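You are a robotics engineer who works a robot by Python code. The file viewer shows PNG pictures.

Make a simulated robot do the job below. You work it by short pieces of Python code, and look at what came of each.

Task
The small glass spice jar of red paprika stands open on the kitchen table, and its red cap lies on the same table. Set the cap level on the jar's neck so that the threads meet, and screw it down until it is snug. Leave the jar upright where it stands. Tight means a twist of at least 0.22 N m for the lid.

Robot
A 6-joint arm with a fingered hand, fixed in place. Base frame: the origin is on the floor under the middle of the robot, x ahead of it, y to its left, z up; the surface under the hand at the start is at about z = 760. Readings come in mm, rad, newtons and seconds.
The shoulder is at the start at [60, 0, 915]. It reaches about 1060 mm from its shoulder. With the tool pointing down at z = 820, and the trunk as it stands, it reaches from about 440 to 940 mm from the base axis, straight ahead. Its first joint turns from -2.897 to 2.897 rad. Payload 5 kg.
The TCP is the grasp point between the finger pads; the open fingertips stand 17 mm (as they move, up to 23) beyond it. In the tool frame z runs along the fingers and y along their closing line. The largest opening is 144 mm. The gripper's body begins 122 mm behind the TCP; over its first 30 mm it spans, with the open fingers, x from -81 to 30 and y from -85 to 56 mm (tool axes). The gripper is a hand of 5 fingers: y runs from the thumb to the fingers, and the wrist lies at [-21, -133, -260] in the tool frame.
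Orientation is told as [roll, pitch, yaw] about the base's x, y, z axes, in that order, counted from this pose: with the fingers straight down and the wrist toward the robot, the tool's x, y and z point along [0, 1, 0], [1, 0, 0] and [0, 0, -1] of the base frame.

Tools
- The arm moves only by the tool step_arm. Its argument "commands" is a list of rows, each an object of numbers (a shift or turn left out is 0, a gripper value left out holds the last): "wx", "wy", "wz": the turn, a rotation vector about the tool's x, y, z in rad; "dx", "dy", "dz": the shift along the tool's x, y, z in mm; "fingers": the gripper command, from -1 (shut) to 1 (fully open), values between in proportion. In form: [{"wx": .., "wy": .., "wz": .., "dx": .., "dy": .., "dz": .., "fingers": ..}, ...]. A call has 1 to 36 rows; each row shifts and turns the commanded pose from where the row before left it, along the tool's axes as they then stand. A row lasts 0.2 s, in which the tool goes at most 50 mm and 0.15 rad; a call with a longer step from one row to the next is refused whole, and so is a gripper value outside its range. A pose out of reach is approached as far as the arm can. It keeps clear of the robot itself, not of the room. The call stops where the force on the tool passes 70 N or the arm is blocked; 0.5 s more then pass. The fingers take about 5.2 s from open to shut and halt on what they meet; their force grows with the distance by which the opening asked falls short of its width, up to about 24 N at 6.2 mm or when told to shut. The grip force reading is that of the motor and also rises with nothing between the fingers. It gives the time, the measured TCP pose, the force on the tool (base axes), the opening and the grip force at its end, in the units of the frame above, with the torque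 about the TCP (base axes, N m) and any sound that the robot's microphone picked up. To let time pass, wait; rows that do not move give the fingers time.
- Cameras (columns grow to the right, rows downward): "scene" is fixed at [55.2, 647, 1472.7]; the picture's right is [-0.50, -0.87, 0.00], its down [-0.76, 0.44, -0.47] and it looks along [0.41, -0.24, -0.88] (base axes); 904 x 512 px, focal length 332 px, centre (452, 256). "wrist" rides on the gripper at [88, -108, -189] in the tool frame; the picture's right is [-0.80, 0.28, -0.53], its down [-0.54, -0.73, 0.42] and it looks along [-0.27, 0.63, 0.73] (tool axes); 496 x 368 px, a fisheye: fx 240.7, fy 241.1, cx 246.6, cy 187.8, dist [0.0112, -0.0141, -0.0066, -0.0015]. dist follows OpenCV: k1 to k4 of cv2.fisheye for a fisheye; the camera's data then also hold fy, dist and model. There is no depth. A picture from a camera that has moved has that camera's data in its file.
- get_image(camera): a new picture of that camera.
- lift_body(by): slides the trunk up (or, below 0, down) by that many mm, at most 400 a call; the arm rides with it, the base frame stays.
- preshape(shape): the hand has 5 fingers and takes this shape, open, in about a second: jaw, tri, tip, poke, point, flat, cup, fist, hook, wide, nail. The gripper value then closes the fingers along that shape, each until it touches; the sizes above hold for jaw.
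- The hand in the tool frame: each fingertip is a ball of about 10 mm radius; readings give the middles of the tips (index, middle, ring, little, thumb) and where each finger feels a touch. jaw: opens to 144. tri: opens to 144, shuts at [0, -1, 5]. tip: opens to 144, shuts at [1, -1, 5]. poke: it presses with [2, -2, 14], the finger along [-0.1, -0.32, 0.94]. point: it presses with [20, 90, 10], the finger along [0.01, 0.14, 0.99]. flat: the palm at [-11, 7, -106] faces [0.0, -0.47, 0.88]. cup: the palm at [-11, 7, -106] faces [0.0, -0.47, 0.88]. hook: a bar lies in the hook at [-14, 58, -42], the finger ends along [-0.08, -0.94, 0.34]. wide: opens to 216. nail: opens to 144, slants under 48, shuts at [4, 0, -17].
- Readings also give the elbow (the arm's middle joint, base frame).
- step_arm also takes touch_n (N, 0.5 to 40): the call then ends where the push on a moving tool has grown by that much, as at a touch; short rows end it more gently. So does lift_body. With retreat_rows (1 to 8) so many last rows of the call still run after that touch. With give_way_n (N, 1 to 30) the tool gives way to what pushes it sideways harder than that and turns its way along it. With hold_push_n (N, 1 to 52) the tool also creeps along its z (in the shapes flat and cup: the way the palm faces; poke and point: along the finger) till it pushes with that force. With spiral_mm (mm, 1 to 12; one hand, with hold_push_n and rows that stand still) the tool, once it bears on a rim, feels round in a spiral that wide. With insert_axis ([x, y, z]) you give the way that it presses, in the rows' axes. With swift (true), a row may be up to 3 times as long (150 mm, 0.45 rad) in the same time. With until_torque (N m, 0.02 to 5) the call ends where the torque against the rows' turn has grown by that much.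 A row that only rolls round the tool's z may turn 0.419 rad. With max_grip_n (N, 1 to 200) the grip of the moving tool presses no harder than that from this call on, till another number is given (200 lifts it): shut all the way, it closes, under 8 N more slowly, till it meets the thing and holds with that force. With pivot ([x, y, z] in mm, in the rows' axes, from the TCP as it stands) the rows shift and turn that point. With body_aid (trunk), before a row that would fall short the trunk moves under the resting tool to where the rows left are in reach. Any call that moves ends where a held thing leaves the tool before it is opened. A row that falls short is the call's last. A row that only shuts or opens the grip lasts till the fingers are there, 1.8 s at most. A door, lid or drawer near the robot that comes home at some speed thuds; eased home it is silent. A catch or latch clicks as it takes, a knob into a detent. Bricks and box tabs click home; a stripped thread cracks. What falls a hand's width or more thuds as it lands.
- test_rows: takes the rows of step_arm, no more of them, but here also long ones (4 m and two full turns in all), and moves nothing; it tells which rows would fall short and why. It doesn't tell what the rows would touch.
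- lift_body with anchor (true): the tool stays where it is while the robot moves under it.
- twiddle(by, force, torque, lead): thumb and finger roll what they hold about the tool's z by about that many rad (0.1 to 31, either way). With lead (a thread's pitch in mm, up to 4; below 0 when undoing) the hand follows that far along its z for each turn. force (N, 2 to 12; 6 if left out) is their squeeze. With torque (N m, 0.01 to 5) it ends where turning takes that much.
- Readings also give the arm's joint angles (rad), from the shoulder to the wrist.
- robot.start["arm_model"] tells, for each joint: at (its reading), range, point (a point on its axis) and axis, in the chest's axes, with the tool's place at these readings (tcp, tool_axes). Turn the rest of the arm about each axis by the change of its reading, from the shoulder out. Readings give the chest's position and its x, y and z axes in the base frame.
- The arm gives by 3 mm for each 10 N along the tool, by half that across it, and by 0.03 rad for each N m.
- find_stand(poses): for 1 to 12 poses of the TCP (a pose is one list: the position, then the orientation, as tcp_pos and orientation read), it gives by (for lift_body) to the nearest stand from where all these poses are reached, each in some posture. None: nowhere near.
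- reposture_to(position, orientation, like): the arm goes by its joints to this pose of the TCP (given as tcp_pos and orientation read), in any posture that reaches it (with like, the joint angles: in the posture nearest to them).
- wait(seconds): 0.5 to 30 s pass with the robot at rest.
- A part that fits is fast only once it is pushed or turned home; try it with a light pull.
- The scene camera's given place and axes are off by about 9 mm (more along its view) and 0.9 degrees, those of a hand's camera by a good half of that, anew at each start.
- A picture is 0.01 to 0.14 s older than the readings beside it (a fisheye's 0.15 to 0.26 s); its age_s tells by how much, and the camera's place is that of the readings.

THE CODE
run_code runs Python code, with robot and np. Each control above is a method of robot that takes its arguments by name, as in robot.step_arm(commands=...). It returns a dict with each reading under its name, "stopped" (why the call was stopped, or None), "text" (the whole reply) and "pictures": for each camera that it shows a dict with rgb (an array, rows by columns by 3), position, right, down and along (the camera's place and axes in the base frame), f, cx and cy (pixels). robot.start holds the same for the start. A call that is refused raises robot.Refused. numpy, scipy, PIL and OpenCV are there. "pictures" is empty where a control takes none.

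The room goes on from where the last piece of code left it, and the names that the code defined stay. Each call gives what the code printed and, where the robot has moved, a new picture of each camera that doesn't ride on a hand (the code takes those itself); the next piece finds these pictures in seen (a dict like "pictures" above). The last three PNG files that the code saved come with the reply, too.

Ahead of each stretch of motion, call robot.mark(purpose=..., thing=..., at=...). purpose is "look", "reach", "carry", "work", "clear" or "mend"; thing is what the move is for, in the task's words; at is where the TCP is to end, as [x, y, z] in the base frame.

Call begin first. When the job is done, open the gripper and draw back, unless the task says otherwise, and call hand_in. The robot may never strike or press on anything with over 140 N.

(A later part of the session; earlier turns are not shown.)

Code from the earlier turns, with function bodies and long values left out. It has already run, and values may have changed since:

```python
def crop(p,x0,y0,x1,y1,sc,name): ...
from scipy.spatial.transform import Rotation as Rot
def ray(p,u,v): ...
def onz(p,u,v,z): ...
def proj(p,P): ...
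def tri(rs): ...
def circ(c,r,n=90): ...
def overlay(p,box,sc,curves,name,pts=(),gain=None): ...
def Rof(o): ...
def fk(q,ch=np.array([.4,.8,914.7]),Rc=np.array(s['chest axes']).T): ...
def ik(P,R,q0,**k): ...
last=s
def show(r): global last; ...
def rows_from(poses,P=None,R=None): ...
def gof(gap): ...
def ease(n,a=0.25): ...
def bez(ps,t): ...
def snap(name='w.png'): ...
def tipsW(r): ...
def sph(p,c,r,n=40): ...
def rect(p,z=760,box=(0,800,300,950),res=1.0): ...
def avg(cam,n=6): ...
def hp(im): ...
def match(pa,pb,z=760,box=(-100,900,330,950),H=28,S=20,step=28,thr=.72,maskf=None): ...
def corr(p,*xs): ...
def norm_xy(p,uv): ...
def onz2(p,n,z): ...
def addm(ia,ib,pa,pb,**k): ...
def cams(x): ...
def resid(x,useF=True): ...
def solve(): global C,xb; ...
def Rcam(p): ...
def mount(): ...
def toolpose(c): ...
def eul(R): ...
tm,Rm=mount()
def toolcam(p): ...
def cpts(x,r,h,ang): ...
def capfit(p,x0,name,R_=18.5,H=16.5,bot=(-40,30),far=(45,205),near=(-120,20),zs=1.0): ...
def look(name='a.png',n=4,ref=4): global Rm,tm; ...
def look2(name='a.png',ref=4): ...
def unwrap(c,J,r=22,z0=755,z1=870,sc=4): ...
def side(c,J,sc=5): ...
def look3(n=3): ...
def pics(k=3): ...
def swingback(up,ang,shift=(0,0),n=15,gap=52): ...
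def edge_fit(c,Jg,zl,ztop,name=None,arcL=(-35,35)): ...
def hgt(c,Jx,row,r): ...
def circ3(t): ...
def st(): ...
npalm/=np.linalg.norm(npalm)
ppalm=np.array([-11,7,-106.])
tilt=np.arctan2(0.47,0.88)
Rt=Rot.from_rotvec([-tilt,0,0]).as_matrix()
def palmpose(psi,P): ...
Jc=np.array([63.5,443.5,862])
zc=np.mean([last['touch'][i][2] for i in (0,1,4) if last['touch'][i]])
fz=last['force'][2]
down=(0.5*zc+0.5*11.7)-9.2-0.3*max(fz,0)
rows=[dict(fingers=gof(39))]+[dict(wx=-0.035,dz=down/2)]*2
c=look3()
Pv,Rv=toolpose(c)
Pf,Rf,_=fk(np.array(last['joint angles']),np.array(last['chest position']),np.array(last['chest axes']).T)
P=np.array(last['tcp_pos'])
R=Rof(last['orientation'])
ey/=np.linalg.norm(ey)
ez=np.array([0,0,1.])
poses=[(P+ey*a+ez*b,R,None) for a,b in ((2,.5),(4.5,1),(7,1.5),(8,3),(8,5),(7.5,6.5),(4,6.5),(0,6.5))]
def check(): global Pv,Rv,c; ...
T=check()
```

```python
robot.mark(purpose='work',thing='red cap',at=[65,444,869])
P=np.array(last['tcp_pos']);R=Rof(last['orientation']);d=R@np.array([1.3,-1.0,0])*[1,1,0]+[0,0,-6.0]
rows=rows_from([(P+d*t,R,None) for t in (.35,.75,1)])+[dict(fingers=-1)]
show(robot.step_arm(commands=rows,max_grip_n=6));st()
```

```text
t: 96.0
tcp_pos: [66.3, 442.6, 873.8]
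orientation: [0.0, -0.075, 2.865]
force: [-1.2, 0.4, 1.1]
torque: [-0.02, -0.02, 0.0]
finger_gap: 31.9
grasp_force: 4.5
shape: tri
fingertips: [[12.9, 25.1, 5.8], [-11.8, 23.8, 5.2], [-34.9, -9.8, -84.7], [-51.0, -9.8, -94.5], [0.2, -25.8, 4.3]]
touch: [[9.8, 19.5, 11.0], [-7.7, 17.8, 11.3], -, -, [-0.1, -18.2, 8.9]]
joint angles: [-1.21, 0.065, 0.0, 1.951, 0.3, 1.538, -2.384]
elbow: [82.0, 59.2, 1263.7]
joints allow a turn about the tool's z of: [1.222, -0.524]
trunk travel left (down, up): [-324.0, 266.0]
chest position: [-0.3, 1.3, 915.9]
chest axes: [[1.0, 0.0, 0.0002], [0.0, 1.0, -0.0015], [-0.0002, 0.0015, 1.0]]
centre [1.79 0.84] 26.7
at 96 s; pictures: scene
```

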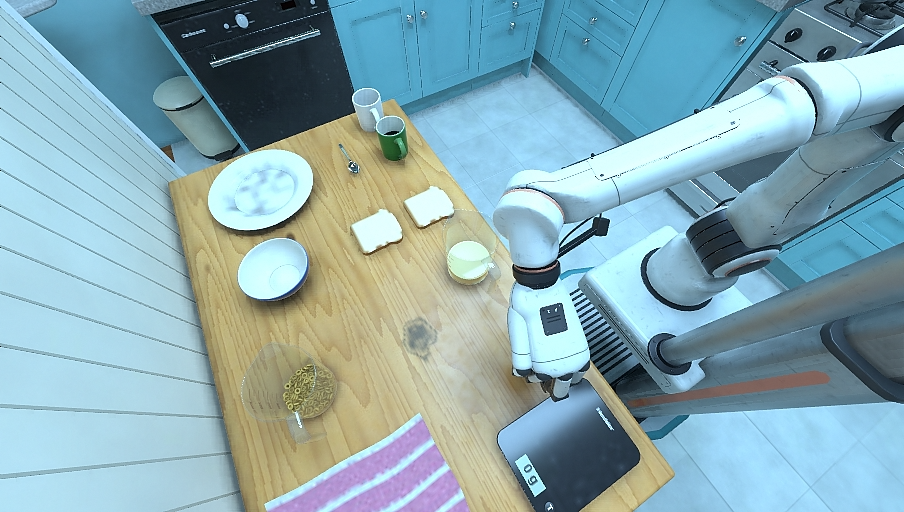

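```python
vax=Rof(last['orientation']).T@np.array([0,0,-1.]);vl=[float(v) for v in vax];print(vax)
try:
    show(robot.step_arm(commands=[dict(wz=0.0)]*4,hold_push_n=11,max_grip_n=200,insert_axis=vl));st()
except robot.Refused as e: print('refused',e)
```

```text
[ 0.   -0.07  1.  ]
t: 97.1
tcp_pos: [65.5, 443.4, 872.9]
orientation: [-0.001, -0.076, 2.864]
force: [-0.7, 0.8, 10.0]
mean force: [-0.93, 0.91, 7.62]
torque: [-0.04, 0.07, -0.02]
finger_gap: 31.9
grasp_force: 5.0
shape: tri
fingertips: [[11.9, 24.9, 4.8], [-11.8, 23.8, 5.2], [-34.9, -8.8, -83.6], [-52.8, -10.1, -92.0], [0.2, -25.8, 4.3]]
touch: [[9.8, 18.1, 10.1], [-9.8, 17.7, 10.3], -, -, [-0.1, -17.6, 7.6]]
joint angles: [-1.21, 0.066, 0.0, 1.955, 0.309, 1.532, -2.389]
elbow: [83.5, 59.2, 1267.2]
joints allow a turn about the tool's z of: [1.222, -0.524]
trunk travel left (down, up): [-324.0, 266.0]
chest position: [-0.4, 1.1, 916.0]
chest axes: [[1.0, 0.0, 0.0003], [0.0, 1.0, -0.0012], [-0.0003, 0.0012, 1.0]]
centre [1.15 0.68] 26.5
at 97 s; pictures: scene
```

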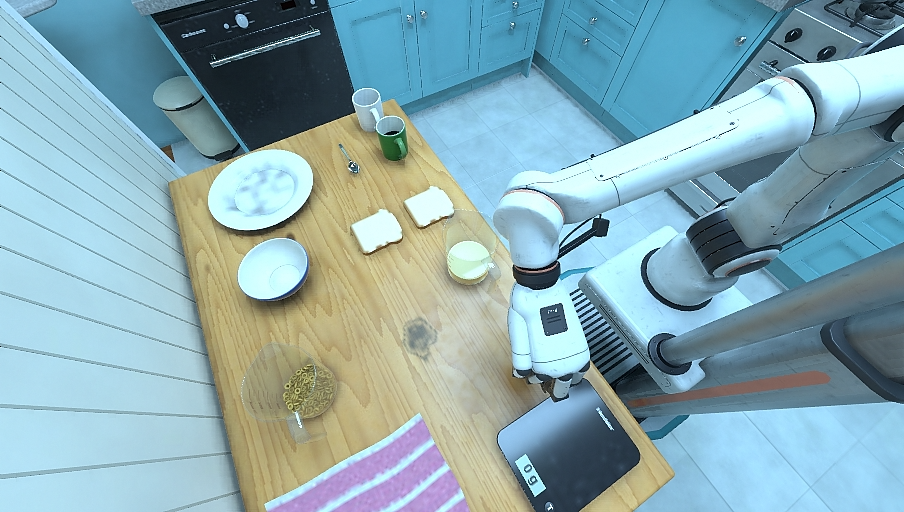

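```python
show(robot.step_arm(commands=[dict(wz=0.0)]*4,hold_push_n=17,insert_axis=vl));st()
```

```text
t: 98.0
tcp_pos: [66.0, 443.8, 870.9]
orientation: [-0.003, -0.077, 2.864]
force: [-2.3, 0.9, 16.2]
mean force: [-1.59, 1.08, 14.39]
torque: [0.04, 0.09, -0.02]
finger_gap: 32.7
grasp_force: 5.1
shape: tri
fingertips: [[12.9, 25.3, 5.1], [-11.8, 23.8, 5.2], [-34.9, -8.8, -83.6], [-52.8, -10.1, -92.0], [0.2, -25.8, 4.3]]
touch: [[9.6, 19.1, 9.7], [-8.5, 18.7, 8.7], -, -, [0.3, -18.3, 5.7]]
joint angles: [-1.208, 0.068, 0.0, 1.957, 0.312, 1.531, -2.393]
elbow: [83.5, 59.2, 1267.2]
joints allow a turn about the tool's z of: [1.222, -0.524]
trunk travel left (down, up): [-324.0, 266.0]
chest position: [-0.4, 0.9, 916.0]
chest axes: [[1.0, 0.0, 0.0004], [0.0, 1.0, -0.001], [-0.0004, 0.001, 1.0]]
centre [1.99 0.88] 26.7
at 98 s; pictures: scene
```

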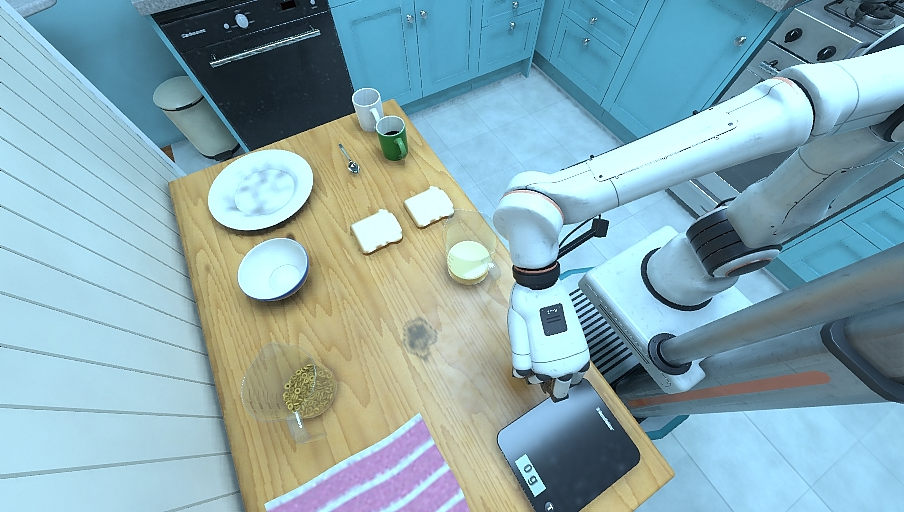

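```python
show(robot.step_arm(commands=[dict(dy=0.5,fingers=-1)]+[dict(wz=0.0)]*3,hold_push_n=18,insert_axis=vl));st()
```

```text
t: 99.1
tcp_pos: [64.9, 443.2, 871.0]
orientation: [-0.003, -0.078, 2.864]
force: [-1.7, 0.0, 18.0]
mean force: [-1.33, -0.23, 17.18]
torque: [0.01, 0.13, 0.03]
finger_gap: 33.2
grasp_force: 5.3
shape: tri
fingertips: [[12.9, 25.3, 5.1], [-11.8, 23.8, 5.2], [-34.9, -8.8, -83.6], [-52.8, -10.1, -92.0], [0.2, -25.8, 4.3]]
touch: [[9.4, 19.1, 8.7], [-9.0, 18.7, 9.0], -, -, [0.2, -17.6, 6.3]]
joint angles: [-1.21, 0.07, 0.0, 1.957, 0.314, 1.529, -2.393]
elbow: [86.1, 60.3, 1266.0]
joints allow a turn about the tool's z of: [1.222, -0.524]
trunk travel left (down, up): [-324.0, 266.0]
chest position: [-0.4, 0.7, 916.0]
chest axes: [[1.0, 0.0, 0.0004], [0.0, 1.0, -0.0009], [-0.0004, 0.0009, 1.0]]
centre [1.99 0.88] 26.7
at 99 s; pictures: scene
```

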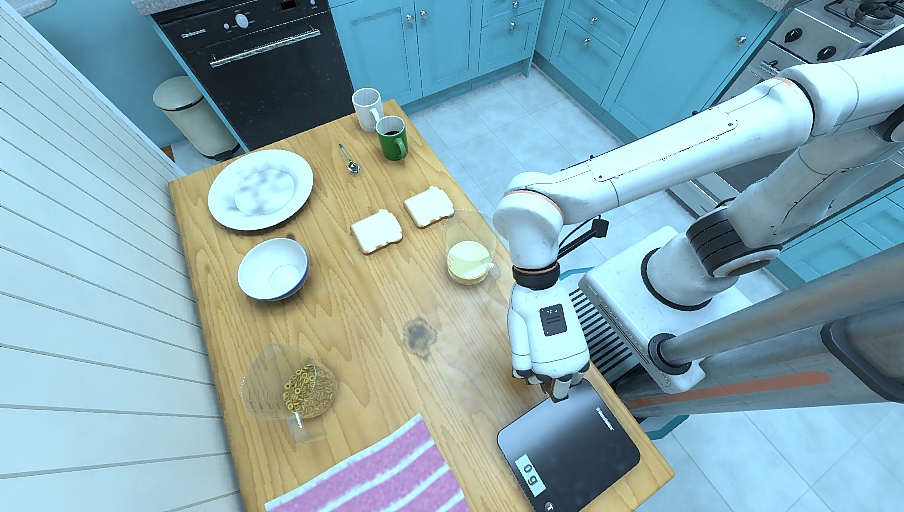

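```python
robot.mark(purpose='mend',thing='red cap',at=[65,443,872])
show(robot.step_arm(commands=[dict(wz=0.0)]*4,hold_push_n=1.0,insert_axis=vl));st()
zf=np.mean([last['touch'][i][2] for i in (0,1) if last['touch'][i]])
down=float(np.clip(zf-9.3,0.8,2.3));print(zf,down)
show(robot.step_arm(commands=[dict(fingers=gof(39)),dict(dz=down),dict(dz=0.0),dict(fingers=-1)],max_grip_n=10));st()
```

```text
t: 100.2
tcp_pos: [66.0, 442.3, 873.0]
orientation: [0.001, -0.073, 2.865]
force: [-0.6, 0.4, 1.7]
mean force: [-0.88, 0.24, 6.98]
torque: [0.01, 0.02, -0.02]
finger_gap: 31.9
grasp_force: 5.6
shape: tri
fingertips: [[12.9, 25.3, 5.1], [-11.9, 23.0, 4.6], [-34.9, -8.8, -83.6], [-52.8, -10.1, -92.0], [0.2, -25.8, 4.3]]
touch: [[11.1, 18.8, 10.9], [-8.8, 17.8, 11.3], -, -, [-0.5, -18.2, 7.8]]
joint angles: [-1.211, 0.065, 0.0, 1.953, 0.302, 1.536, -2.386]
elbow: [84.1, 57.8, 1264.9]
joints allow a turn about the tool's z of: [1.222, -0.524]
trunk travel left (down, up): [-324.0, 266.0]
chest position: [-0.3, 1.3, 915.8]
chest axes: [[1.0, 0.0, 0.0002], [0.0, 1.0, -0.0015], [-0.0002, 0.0015, 1.0]]
centre [2.67 0.71] 26.6
11.100000000000001 1.8000000000000007
t: 102.6
tcp_pos: [66.2, 443.2, 871.0]
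orientation: [0.001, -0.073, 2.865]
force: [-0.9, -0.1, 2.7]
mean force: [-0.55, 0.09, 0.99]
torque: [0.05, 0.05, -0.02]
finger_gap: 32.2
grasp_force: 9.9
shape: tri
fingertips: [[11.9, 25.6, 6.0], [-12.4, 25.1, 4.4], [-34.7, -10.6, -86.2], [-50.7, -10.2, -93.6], [0.2, -25.8, 4.3]]
touch: [[10.2, 19.8, 8.6], [-7.9, 19.2, 9.1], -, -, [-0.5, -16.9, 5.0]]
joint angles: [-1.211, 0.068, 0.0, 1.955, 0.305, 1.532, -2.388]
elbow: [79.9, 59.6, 1267.3]
joints allow a turn about the tool's z of: [1.222, -0.524]
trunk travel left (down, up): [-324.0, 266.0]
chest position: [-0.3, 1.3, 915.9]
chest axes: [[1.0, 0.0, 0.0002], [0.0, 1.0, -0.0015], [-0.0002, 0.0015, 1.0]]
centre [0.25 1.22] 27.0
at 103 s; pictures: scene
```

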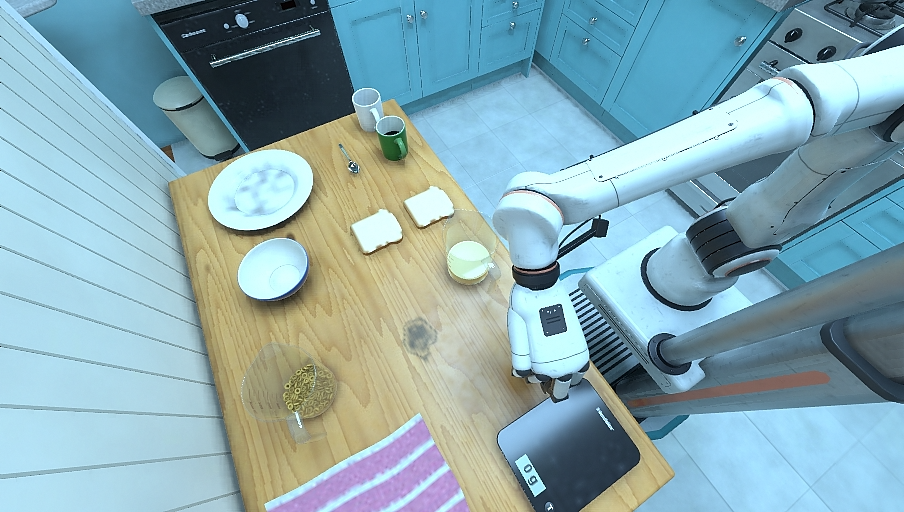

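```python
robot.mark(purpose='work',thing='red cap',at=[65,443,868])
show(robot.step_arm(commands=[dict(wz=0.0)]*4,hold_push_n=9,max_grip_n=200,insert_axis=vl));st()
c=look3();Pv,Rv=toolpose(c);J2=Pv+Rv@np.array([0.5,1.5,7]);pics(1)
```

```text
t: 103.9
tcp_pos: [66.0, 443.5, 870.9]
orientation: [0.0, -0.079, 2.865]
force: [-0.7, -0.1, 7.2]
mean force: [-0.25, -0.67, 8.17]
torque: [0.03, 0.12, 0.0]
finger_gap: 31.4
grasp_force: 4.4
shape: tri
fingertips: [[13.2, 25.8, 6.4], [-12.9, 24.3, 4.8], [-34.8, -9.5, -86.1], [-50.7, -10.2, -93.6], [0.2, -25.8, 4.3]]
touch: [[10.3, 18.8, 9.9], [-9.0, 18.7, 8.6], -, -, [0.3, -16.8, 6.2]]
joint angles: [-1.21, 0.07, 0.0, 1.953, 0.309, 1.532, -2.389]
elbow: [82.7, 57.6, 1265.6]
joints allow a turn about the tool's z of: [1.222, -0.524]
trunk travel left (down, up): [-324.0, 266.0]
chest position: [-0.4, 1.0, 915.9]
chest axes: [[1.0, 0.0, 0.0003], [0.0, 1.0, -0.0012], [-0.0003, 0.0012, 1.0]]
centre [1.51 1.31] 27.1
vis [ 67.52 442.83 870.55] [ -0.01  -4.43 164.06]
at 104 s; pictures: scene, b.png, c.png
```

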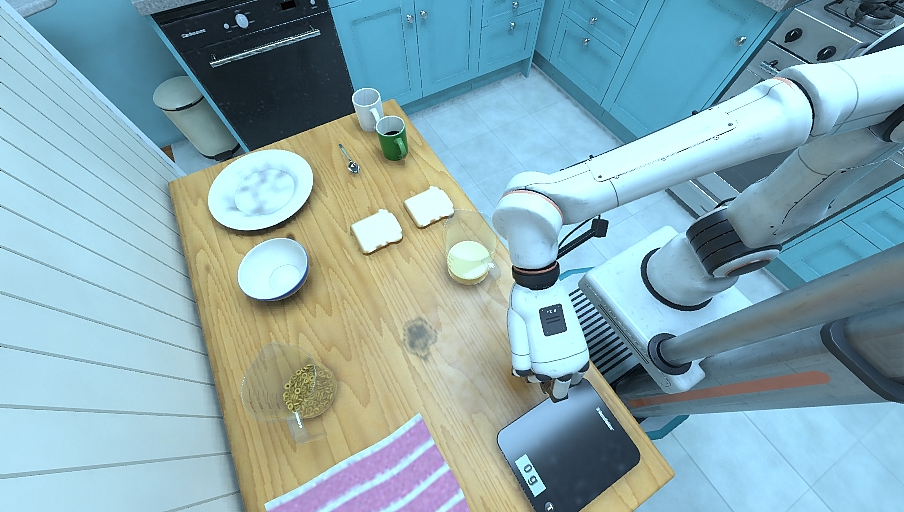

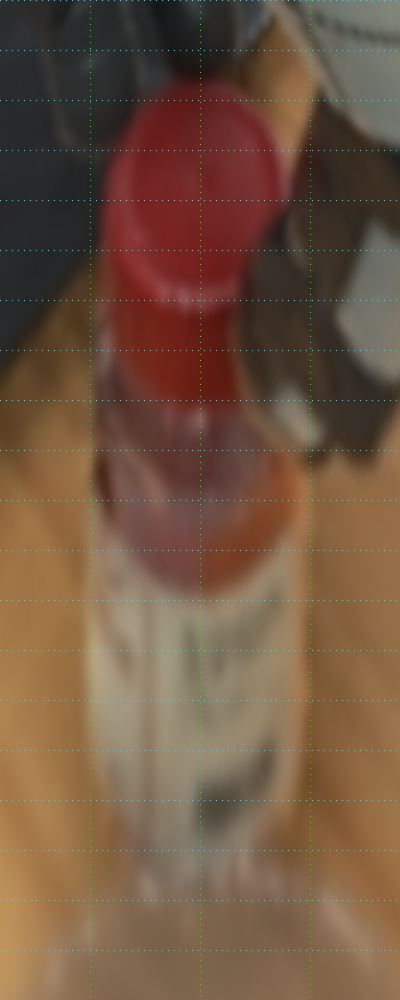

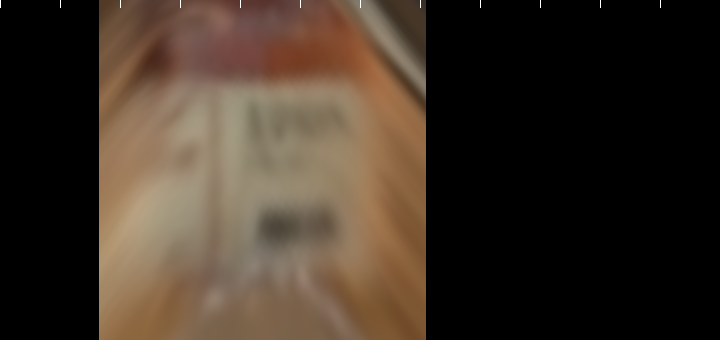

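```python
robot.mark(purpose='mend',thing='red cap',at=[67,442,865])
def leanR(psi,dl): return Rof([0,0,psi])@Rot.from_rotvec([-dl,0,0]).as_matrix()
psi=last['orientation'][2];dl=np.radians(17)
P=np.array(last['tcp_pos'])
tr=robot.test_rows(commands=rows_from([(np.array([67,442,865.]),leanR(psi-a,dl),None) for a in (0,.3,.6,.9)]));print(tr['text'])
if 'every row' in tr['text']:
    show(robot.step_arm(commands=[dict(wz=0.0)]*3,hold_push_n=1.0,insert_axis=vl))
    P=np.array(last['tcp_pos']);d0=-last['orientation'][1]
    R_=Rof([0,0,psi]);G=P+R_@np.array([1.0,-1.4,0]);G[2]=865.1+0.25*max(0,last['force'][2])
    poses=[(P+(G-P)*t,leanR(psi,d0+(dl-d0)*t),None) for t in ease(5,.4)]
    show(robot.step_arm(commands=[dict(fingers=gof(46))]+rows_from(poses)))
    c=look3();Pv,Rv=toolpose(c)
    Pf,Rf,_=fk(np.array(last['joint angles']),np.array(last['chest position']),np.array(last['chest axes']).T);print('fk',Pf)
    T=Pv+R_@np.array([0,3.1,0]);T[2]=862.8
    overlay(c,(158,203,268,303),10,[circ(T,18.5),circ(T-[0,0,17],18.5),circ([T[0],T[1],760],22),circ([T[0],T[1],816.9],22)],'a.png')
```

```text
every row is in reach
fingertips at the last pose, as now bent (base frame): [[45.0, 461.0, 864.0], [70.0, 469.0, 864.0], [112.0, 424.0, 942.0], [128.0, 428.0, 949.0], [76.0, 420.0, 851.0]]
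t: 104.7
tcp_pos: [66.0, 443.1, 872.8]
orientation: [0.001, -0.074, 2.867]
force: [-1.6, -0.1, 2.3]
mean force: [-0.4, -0.38, 4.55]
torque: [0.01, 0.11, 0.0]
finger_gap: 30.7
grasp_force: 5.0
shape: tri
fingertips: [[13.2, 25.8, 6.4], [-12.9, 24.3, 4.8], [-34.9, -8.8, -84.0], [-51.9, -10.4, -92.1], [0.2, -25.8, 4.3]]
touch: [[10.7, 18.6, 9.3], [-8.6, 19.0, 10.6], -, -, [-0.2, -17.5, 8.4]]
joint angles: [-1.21, 0.068, 0.0, 1.951, 0.304, 1.536, -2.388]
elbow: [84.3, 57.2, 1264.6]
joints allow a turn about the tool's z of: [1.222, -0.524]
trunk travel left (down, up): [-324.0, 266.0]
chest position: [-0.3, 1.2, 915.8]
chest axes: [[1.0, 0.0, 0.0002], [0.0, 1.0, -0.0014], [-0.0002, 0.0014, 1.0]]
t: 107.1
tcp_pos: [67.1, 441.4, 864.3]
orientation: [-0.004, -0.297, 2.864]
force: [0.9, -0.2, -0.1]
torque: [0.0, -0.03, 0.05]
finger_gap: 46.0
grasp_force: 0.0
shape: tri
fingertips: [[12.1, 33.2, 5.7], [-13.0, 32.7, 4.6], [-35.2, -10.0, -78.7], [-52.4, -12.9, -87.6], [-0.9, -34.6, 4.2]]
joint angles: [-1.093, 0.138, 0.0, 1.995, 0.436, 1.669, -2.649]
elbow: [96.7, 81.3, 1260.2]
joints allow a turn about the tool's z of: [1.396, -0.349]
trunk travel left (down, up): [-324.0, 266.0]
chest position: [-0.2, 1.3, 915.9]
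chest axes: [[1.0, 0.0, 0.0001], [0.0, 1.0, -0.0015], [-0.0001, 0.0015, 1.0]]
vis [ 68.68 441.58 863.74] [ -0.19 -17.2  164.02]
fk [ 66.74 440.59 866.21]
at 107 s; pictures: scene, a.png
```

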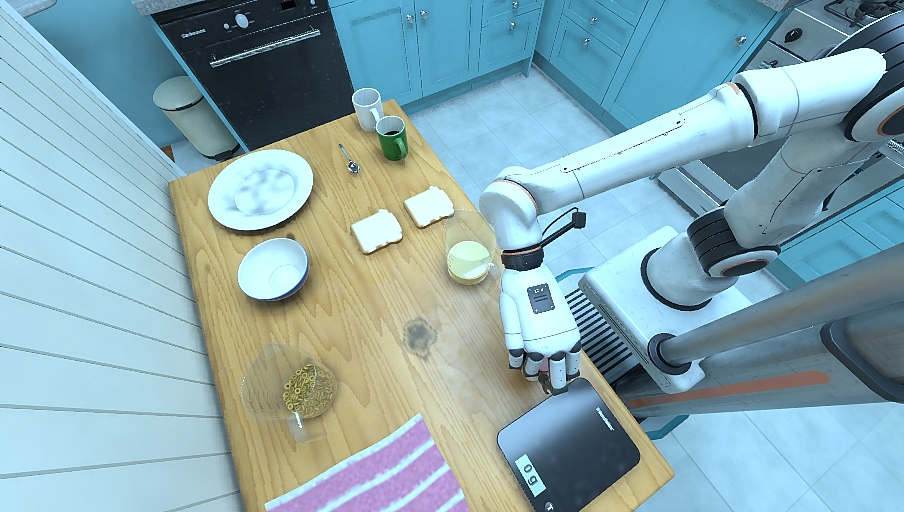

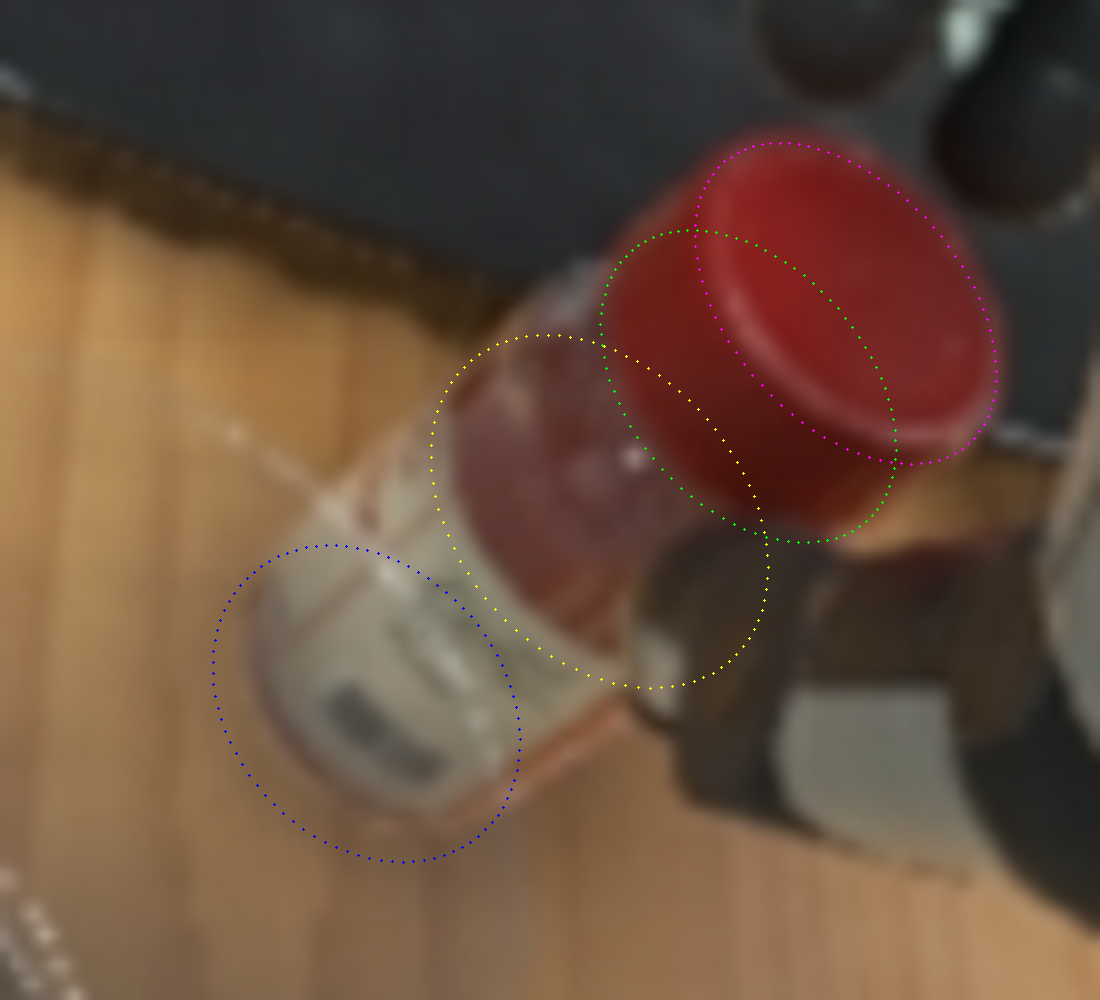

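```python
robot.mark(purpose='work',thing='red cap',at=[66,442,862])
vax=Rof(last['orientation']).T@np.array([0,0,-1.]);vl=[float(v) for v in vax];print(vax)
show(robot.step_arm(commands=[dict(dy=0.8,dz=-0.5),dict(fingers=-1)],max_grip_n=10));st()
def alphas():
    v=Rof(last['orientation']).T@np.array([0,0,-1.])
    for i in (0,1,4):
        if last.get('touch') and last['touch'][i]:
            o=np.array(last['touch'][i])-last['fingertips'][i];print(i,'toolz',round(o[2],1),'alpha',round(np.degrees(np.arcsin(np.clip(o@v/8.7,-1,1)))),'z',round(last['tcp_pos'][2]-np.array(last['touch'][i])@v,1))
alphas()
```

```text
[ 0.   -0.29  0.96]
t: 108.8
tcp_pos: [67.1, 442.4, 864.0]
orientation: [-0.002, -0.297, 2.864]
force: [0.2, 0.0, 1.1]
torque: [-0.01, 0.0, -0.02]
finger_gap: 32.0
grasp_force: 9.3
shape: tri
fingertips: [[13.5, 26.1, 6.0], [-13.6, 25.6, 4.4], [-35.5, -10.4, -86.0], [-51.2, -9.5, -95.1], [0.0, -28.0, 3.9]]
touch: [[8.6, 18.6, 7.2], [-9.2, 19.0, 6.8], -, -, [0.1, -19.4, 7.6]]
joint angles: [-1.094, 0.138, 0.0, 1.995, 0.435, 1.669, -2.646]
elbow: [99.0, 75.9, 1263.0]
joints allow a turn about the tool's z of: [1.396, -0.349]
trunk travel left (down, up): [-324.0, 266.0]
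chest position: [-0.2, 1.3, 915.9]
chest axes: [[1.0, 0.0, 0.0001], [0.0, 1.0, -0.0015], [-0.0001, 0.0015, 1.0]]
centre [0.42 0.63] 28.6
0 toolz 1.2 alpha 23 z 862.5
1 toolz 2.4 alpha 29 z 863.1
4 toolz 3.7 alpha 7 z 851.1
at 109 s; pictures: scene
```

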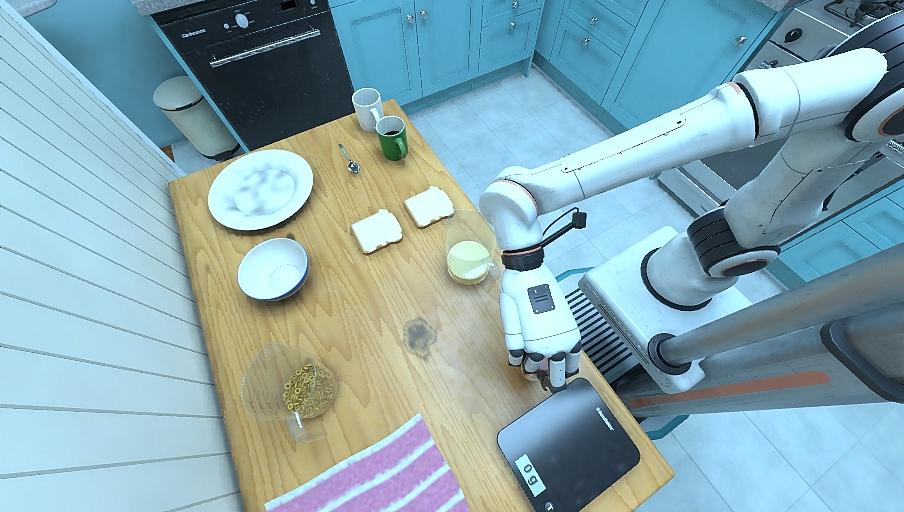

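```python
show(robot.step_arm(commands=[dict(wz=0.0)]*4,hold_push_n=13,max_grip_n=200,insert_axis=vl));st();alphas()
```

```text
t: 109.8
tcp_pos: [66.4, 442.0, 863.4]
orientation: [-0.004, -0.299, 2.864]
force: [-0.6, -1.8, 12.7]
mean force: [-0.48, -0.75, 8.89]
torque: [-0.05, -0.02, 0.01]
finger_gap: 33.5
grasp_force: 23.8
shape: tri
fingertips: [[13.5, 26.1, 6.0], [-13.8, 26.1, 4.9], [-35.0, -6.9, -93.0], [-51.6, -8.6, -99.6], [-0.2, -26.6, 3.2]]
touch: [[9.0, 19.9, 5.6], [-9.1, 19.5, 6.4], -, -, [-0.5, -18.1, 5.7]]
joint angles: [-1.096, 0.141, 0.0, 1.995, 0.442, 1.663, -2.648]
elbow: [102.1, 79.5, 1259.6]
joints allow a turn about the tool's z of: [1.396, -0.349]
trunk travel left (down, up): [-324.0, 266.0]
chest position: [-0.2, 0.8, 916.0]
chest axes: [[1.0, 0.0, 0.0001], [0.0, 1.0, -0.001], [-0.0001, 0.001, 1.0]]
centre [-0.15  1.52] 28.1
0 toolz -0.4 alpha 9 z 863.9
1 toolz 1.5 alpha 23 z 863.1
4 toolz 2.5 alpha -1 z 852.6
at 110 s; pictures: scene
```

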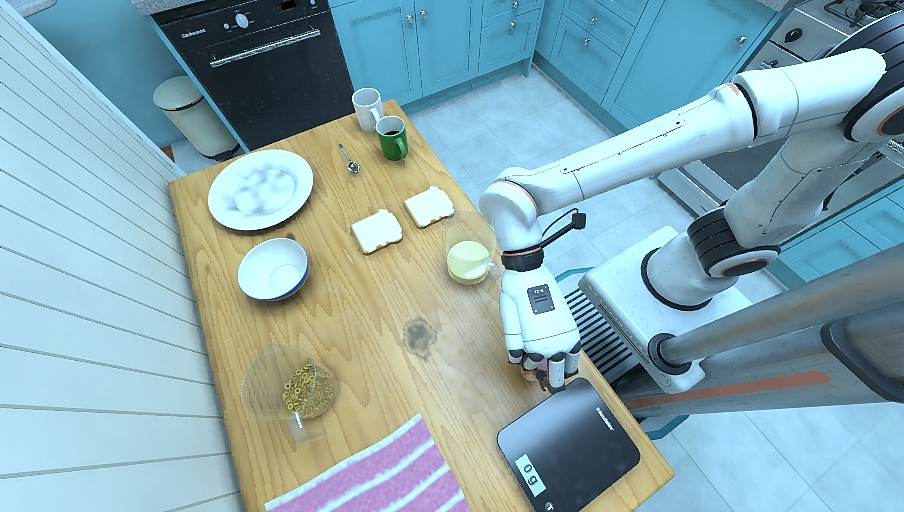

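```python
robot.mark(purpose='mend',thing='red cap',at=[67,442,865])
show(robot.step_arm(commands=[dict(wz=0.0)]*3,hold_push_n=1.0,insert_axis=vl,max_grip_n=10));alphas()
P=np.array(last['tcp_pos']);R=Rof(last['orientation']);pf=np.array([0,26,5.3]);B=P+R@pf;print('ball z',B[2])
B0=np.array([67.1,442.4,864.2])+Rof([0,-0.297,2.864])@pf;print('ball z at last closing',B0[2])
rise=float(np.clip(B0[2]+1.9-B[2],1.2,2.6))+0.2+0.2*max(0,last['force'][2]-1);print(rise)
poses=[]
for t in (.5,1):
    Rn=R@Rot.from_rotvec([-0.05*t,0,0]).as_matrix();poses.append((B+[0,0,rise*t]-Rn@pf,Rn,None))
show(robot.step_arm(commands=[dict(fingers=gof(42))]+rows_from(poses)))
P=np.array(last['tcp_pos']);R=Rof(last['orientation']);print('ball z',(P+R@pf)[2])
c=look3();Pv,Rv=toolpose(c)
Pf,Rf,_=fk(np.array(last['joint angles']),np.array(last['chest position']),np.array(last['chest axes']).T);print('fk',Pf)
```

```text
t: 110.9
tcp_pos: [66.9, 443.9, 864.4]
orientation: [-0.002, -0.297, 2.864]
force: [-0.6, 0.4, 2.7]
mean force: [-0.77, -0.35, 4.46]
torque: [-0.02, -0.02, -0.03]
finger_gap: 33.4
grasp_force: 10.3
shape: tri
fingertips: [[13.5, 26.1, 6.0], [-11.5, 26.3, 4.9], [-35.0, -6.9, -93.0], [-51.6, -8.6, -99.6], [1.3, -27.0, 3.9]]
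touch: [[9.5, 19.1, 6.8], [-9.1, 19.8, 7.4], -, -, [0.5, -18.6, 5.7]]
joint angles: [-1.096, 0.138, 0.0, 1.993, 0.436, 1.667, -2.644]
elbow: [99.3, 80.4, 1260.0]
joints allow a turn about the tool's z of: [1.396, -0.349]
trunk travel left (down, up): [-324.0, 266.0]
chest position: [-0.2, 1.3, 915.9]
chest axes: [[1.0, 0.0, 0.0001], [0.0, 1.0, -0.0015], [-0.0001, 0.0015, 1.0]]
0 toolz 0.8 alpha 19 z 863.5
1 toolz 2.5 alpha 30 z 863.1
4 toolz 1.8 alpha -5 z 853.5
ball z 866.9410254270491
ball z at last closing 866.7410152911339
2.2399898640847278
t: 112.6
tcp_pos: [66.2, 443.2, 865.2]
orientation: [0.001, -0.348, 2.863]
force: [0.4, 0.1, -1.2]
torque: [0.02, 0.01, 0.0]
finger_gap: 43.3
grasp_force: 0.0
shape: tri
fingertips: [[11.5, 31.3, 6.2], [-11.8, 31.0, 5.8], [-35.2, -9.1, -80.3], [-52.3, -10.9, -87.7], [-0.5, -32.6, 3.4]]
joint angles: [-1.075, 0.161, 0.0, 1.991, 0.452, 1.709, -2.691]
elbow: [105.7, 85.5, 1258.5]
joints allow a turn about the tool's z of: [1.396, -0.349]
trunk travel left (down, up): [-324.0, 266.0]
chest position: [-0.1, 1.3, 915.9]
chest axes: [[1.0, 0.0, 0.0], [0.0, 1.0, -0.0016], [0.0, 0.0016, 1.0]]
ball z 869.0841801707289
vis [ 67.78 443.22 864.71] [  0.22 -19.8  164.02]
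fk [ 66.39 442.19 867.27]
at 113 s; pictures: scene
```

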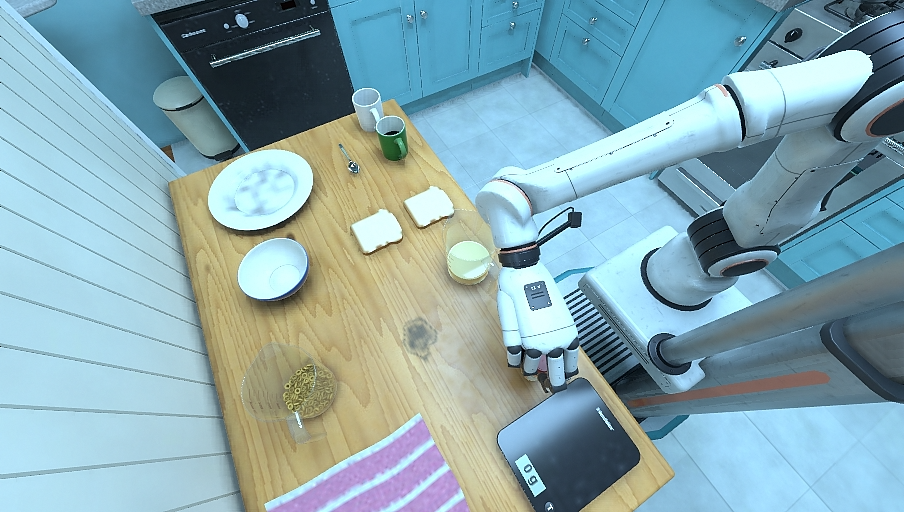

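```python
robot.mark(purpose='work',thing='red cap',at=[66,443,862])
vax=Rof(last['orientation']).T@np.array([0,0,-1.]);vl=[float(v) for v in vax]
show(robot.step_arm(commands=[dict(fingers=-1)],max_grip_n=9));st();alphas()
if last['grasp_force']>6.5:
  for gN,pN in ((9,11),(16,21),(200,31)):
    show(robot.step_arm(commands=[dict(wz=0.0)]*2,hold_push_n=pN,max_grip_n=gN,insert_axis=vl));st();alphas()
    if last['grasp_force']<0.75*min(gN,24): break
```

```text
t: 113.9
tcp_pos: [66.4, 442.8, 865.7]
orientation: [0.001, -0.348, 2.863]
force: [-1.4, 0.7, 1.1]
mean force: [-0.26, 0.33, 0.48]
torque: [0.02, 0.06, -0.01]
finger_gap: 31.6
grasp_force: 7.1
shape: tri
fingertips: [[12.6, 24.5, 6.0], [-12.1, 24.3, 4.8], [-34.7, -10.5, -84.9], [-51.5, -10.0, -94.0], [-0.6, -28.1, 3.5]]
touch: [[9.7, 18.7, 8.7], [-8.3, 17.3, 7.7], -, -, [-0.3, -19.7, 6.3]]
joint angles: [-1.075, 0.159, 0.0, 1.991, 0.45, 1.71, -2.691]
elbow: [105.4, 80.7, 1255.4]
joints allow a turn about the tool's z of: [1.396, -0.349]
trunk travel left (down, up): [-324.0, 266.0]
chest position: [-0.2, 1.3, 915.9]
chest axes: [[1.0, 0.0, 0.0001], [0.0, 1.0, -0.0015], [-0.0001, 0.0015, 1.0]]
centre [ 0.45 -0.41] 27.7
0 toolz 2.7 alpha 31 z 863.9
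1 toolz 2.9 alpha 36 z 864.4
4 toolz 2.8 alpha -2 z 853.1
t: 114.7
tcp_pos: [67.2, 443.5, 863.8]
orientation: [0.003, -0.348, 2.865]
force: [-1.1, -0.8, 8.8]
mean force: [-0.9, -0.25, 6.49]
torque: [-0.03, 0.05, 0.03]
finger_gap: 32.8
grasp_force: 8.4
shape: tri
fingertips: [[12.0, 26.5, 6.3], [-13.3, 24.5, 4.7], [-35.4, -6.8, -93.4], [-52.3, -8.0, -100.2], [0.7, -27.4, 4.2]]
touch: [[10.1, 18.8, 6.5], [-9.1, 18.9, 6.9], -, -, [-0.6, -19.6, 7.0]]
joint angles: [-1.073, 0.166, 0.0, 1.991, 0.454, 1.709, -2.697]
elbow: [106.8, 85.2, 1257.9]
joints allow a turn about the tool's z of: [1.396, -0.349]
trunk travel left (down, up): [-324.0, 266.0]
chest position: [-0.2, 1.0, 916.0]
chest axes: [[1.0, 0.0, 0.0001], [0.0, 1.0, -0.0012], [-0.0001, 0.0012, 1.0]]
centre [1.32 0.6 ] 28.0
0 toolz 0.2 alpha 19 z 864.1
1 toolz 2.2 alpha 27 z 863.7
4 toolz 2.8 alpha 0 z 850.5
t: 115.4
tcp_pos: [66.9, 442.7, 863.7]
orientation: [0.003, -0.351, 2.862]
force: [-0.5, -0.9, 19.3]
mean force: [-0.31, -1.3, 14.17]
torque: [-0.04, 0.05, -0.01]
finger_gap: 33.7
grasp_force: 16.5
shape: tri
fingertips: [[13.3, 26.8, 6.0], [-13.3, 25.4, 5.3], [-36.1, -6.0, -93.0], [-52.3, -8.0, -100.2], [0.1, -25.5, 3.3]]
touch: [[11.4, 20.4, 6.4], [-9.5, 19.3, 6.2], -, -, [0.3, -18.8, 5.9]]
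joint angles: [-1.073, 0.169, 0.0, 1.993, 0.457, 1.705, -2.7]
elbow: [107.2, 84.3, 1255.8]
joints allow a turn about the tool's z of: [1.396, -0.349]
trunk travel left (down, up): [-324.0, 266.0]
chest position: [-0.4, 0.6, 915.4]
chest axes: [[1.0, -0.0001, 0.0001], [0.0001, 1.0, -0.0008], [-0.0001, 0.0008, 1.0]]
centre [1.27 2.02] 27.5
0 toolz 0.4 alpha 17 z 864.7
1 toolz 0.9 alpha 20 z 864.5
4 toolz 2.6 alpha 1 z 851.7
t: 116.0
tcp_pos: [67.4, 442.3, 860.9]
orientation: [0.002, -0.351, 2.862]
force: [1.9, -1.8, 28.0]
mean force: [0.59, -1.98, 24.57]
torque: [-0.04, -0.02, -0.03]
finger_gap: 33.5
grasp_force: 24.0
shape: tri
fingertips: [[13.3, 26.8, 6.0], [-13.3, 25.4, 5.3], [-36.1, -6.0, -93.0], [-52.3, -8.0, -100.2], [0.1, -25.6, 2.9]]
touch: [[10.4, 20.9, 5.1], [-9.2, 19.7, 5.1], -, -, [-0.2, -17.7, 5.8]]
joint angles: [-1.072, 0.171, 0.0, 1.997, 0.461, 1.702, -2.702]
elbow: [107.2, 84.3, 1255.8]
joints allow a turn about the tool's z of: [1.396, -0.349]
trunk travel left (down, up): [-324.0, 266.0]
chest position: [-0.3, 0.3, 915.4]
chest axes: [[1.0, -0.0001, 0.0001], [0.0001, 1.0, -0.0004], [-0.0001, 0.0004, 1.0]]
centre [1.27 1.97] 27.6
0 toolz -0.9 alpha 8 z 863.3
1 toolz -0.2 alpha 12 z 862.9
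4 toolz 2.9 alpha 0 z 849.4
at 116 s; pictures: scene
```

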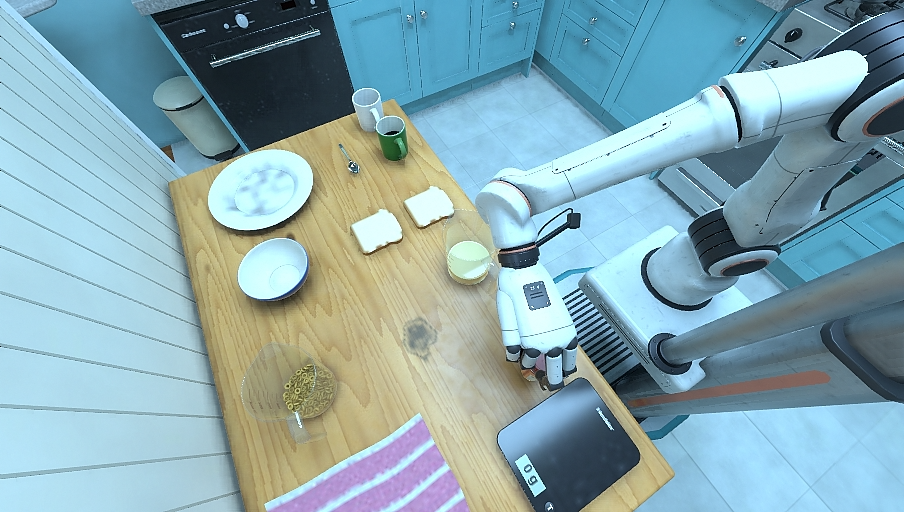

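```python
def twist(angs,push,ut=0.42,lat=True):
    v=Rof(last['orientation']).T@np.array([0,0,-1.])
    rows=[dict(wx=float(a*v[0]),wy=float(a*v[1]),wz=float(a*v[2])) for a in angs]
    if lat:
        d=Rof(last['orientation']).T@(np.clip(np.array(last['force'])*0.25,-1,1)*[1,1,0]);rows[0].update(dx=float(d[0]),dy=float(d[1]),dz=float(d[2]))
    show(robot.step_arm(commands=rows,hold_push_n=push,insert_axis=[float(x) for x in v],pivot=[0.3,1.0,5.5],until_torque=ut));st();alphas()
twist([.03,.06,.06,.06,.05],35)
c=look3();Pv,Rv=toolpose(c);J2=Pv+Rv@np.array([0.3,1.0,5.5]);pics(2)
```

```text
t: 117.5
tcp_pos: [67.3, 443.4, 858.6]
orientation: [-0.004, -0.354, 2.613]
force: [-1.5, -2.2, 33.0]
torque: [0.02, -0.08, 0.08]
finger_gap: 34.4
grasp_force: 24.0
shape: tri
fingertips: [[14.2, 27.8, 5.8], [-11.7, 28.1, 5.9], [-36.1, -6.0, -93.0], [-52.3, -8.0, -100.2], [-3.3, -22.9, 2.4]]
touch: [[10.7, 21.8, 3.9], [-9.7, 21.8, 4.1], -, -, [-1.9, -16.1, 4.6]]
joint angles: [-1.045, 0.035, 0.0, 2.168, 0.672, 1.47, -2.55]
elbow: [87.3, 43.5, 1269.5]
joints allow a turn about the tool's z of: [1.047, -0.524]
trunk travel left (down, up): [-324.0, 266.0]
chest position: [-0.4, 0.7, 914.7]
chest axes: [[1.0, 0.0001, 0.0004], [-0.0001, 1.0, -0.0001], [-0.0004, 0.0001, 1.0]]
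centre [0.97 4.  ] 27.2
0 toolz -1.9 alpha 2 z 862.5
1 toolz -1.8 alpha 3 z 862.3
4 toolz 2.2 alpha -2 z 848.7
vis [ 68.65 441.54 858.81] [ -0.48 -20.25 149.56]
at 118 s; pictures: scene, b.png, c.png
```

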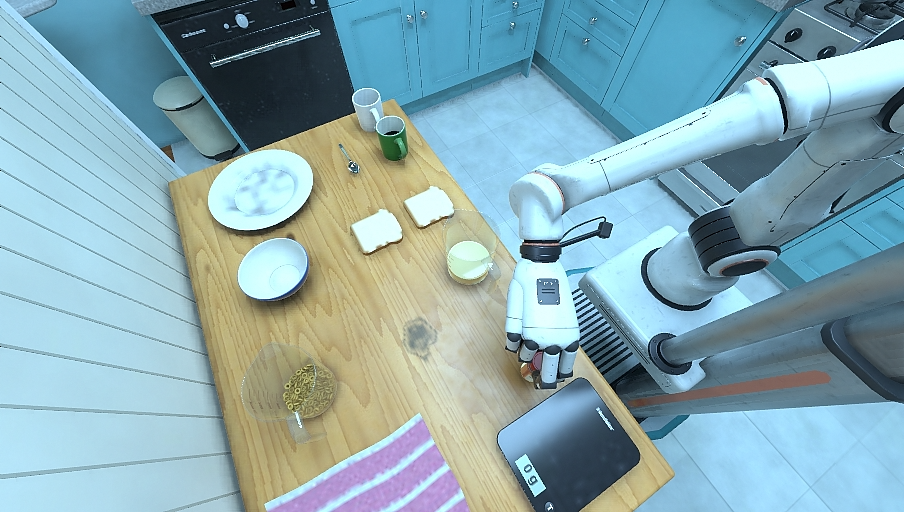

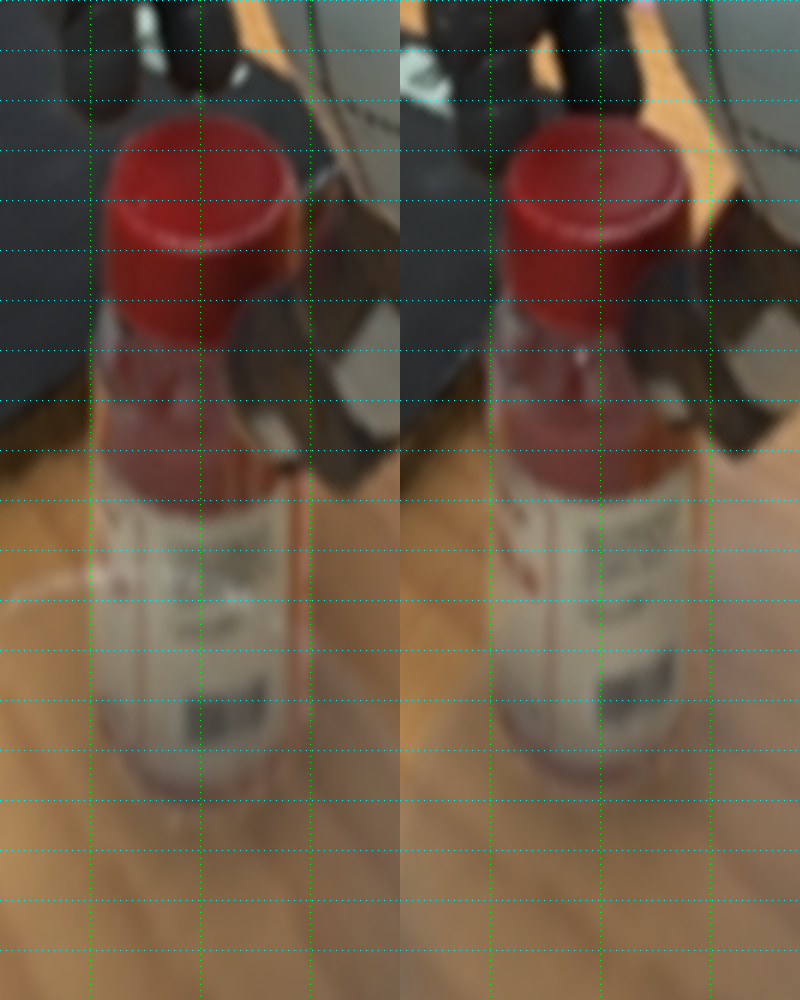

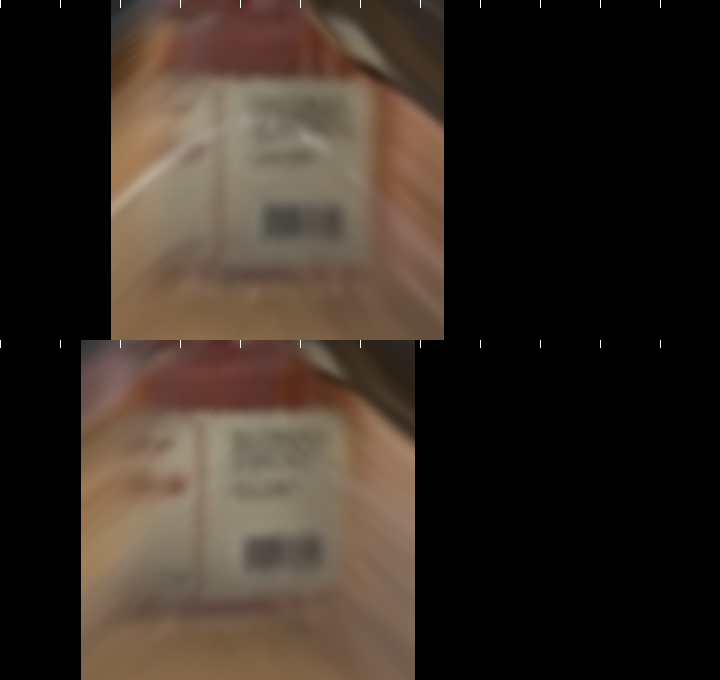

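```python
twist([.05,.07,.07,.06],35,ut=0.2)
c=look3();Pv,Rv=toolpose(c);J2=Pv+Rv@np.array([0.3,2.5,5.5]);pics(3)
```

```text
t: 119.2
tcp_pos: [67.0, 441.9, 857.5]
orientation: [-0.014, -0.363, 2.362]
force: [-1.9, -0.2, 34.9]
torque: [0.14, -0.09, 0.18]
finger_gap: 34.6
grasp_force: 24.0
shape: tri
fingertips: [[14.2, 27.8, 5.8], [-12.0, 30.8, 6.3], [-36.1, -6.0, -93.0], [-52.3, -8.0, -100.2], [-5.1, -21.8, 1.8]]
touch: [[9.6, 22.4, 3.8], [-9.7, 23.9, 4.8], -, -, [-4.0, -15.4, 4.2]]
joint angles: [-1.049, -0.113, 0.0, 2.335, 0.892, 1.229, -2.403]
elbow: [59.4, -0.9, 1273.1]
joints allow a turn about the tool's z of: [0.698, -0.698]
trunk travel left (down, up): [-324.0, 266.0]
chest position: [-0.5, 0.5, 914.7]
chest axes: [[1.0, 0.0, 0.0005], [0.0, 1.0, 0.0001], [-0.0005, -0.0001, 1.0]]
centre [-1.64  5.41] 27.4
0 toolz -2.0 alpha 0 z 861.8
1 toolz -1.5 alpha 7 z 861.6
4 toolz 2.4 alpha 0 z 848.2
vis [ 66.34 442.81 857.62] [ -0.78 -20.75 135.26]
at 119 s; pictures: scene, b.png, c.png
```

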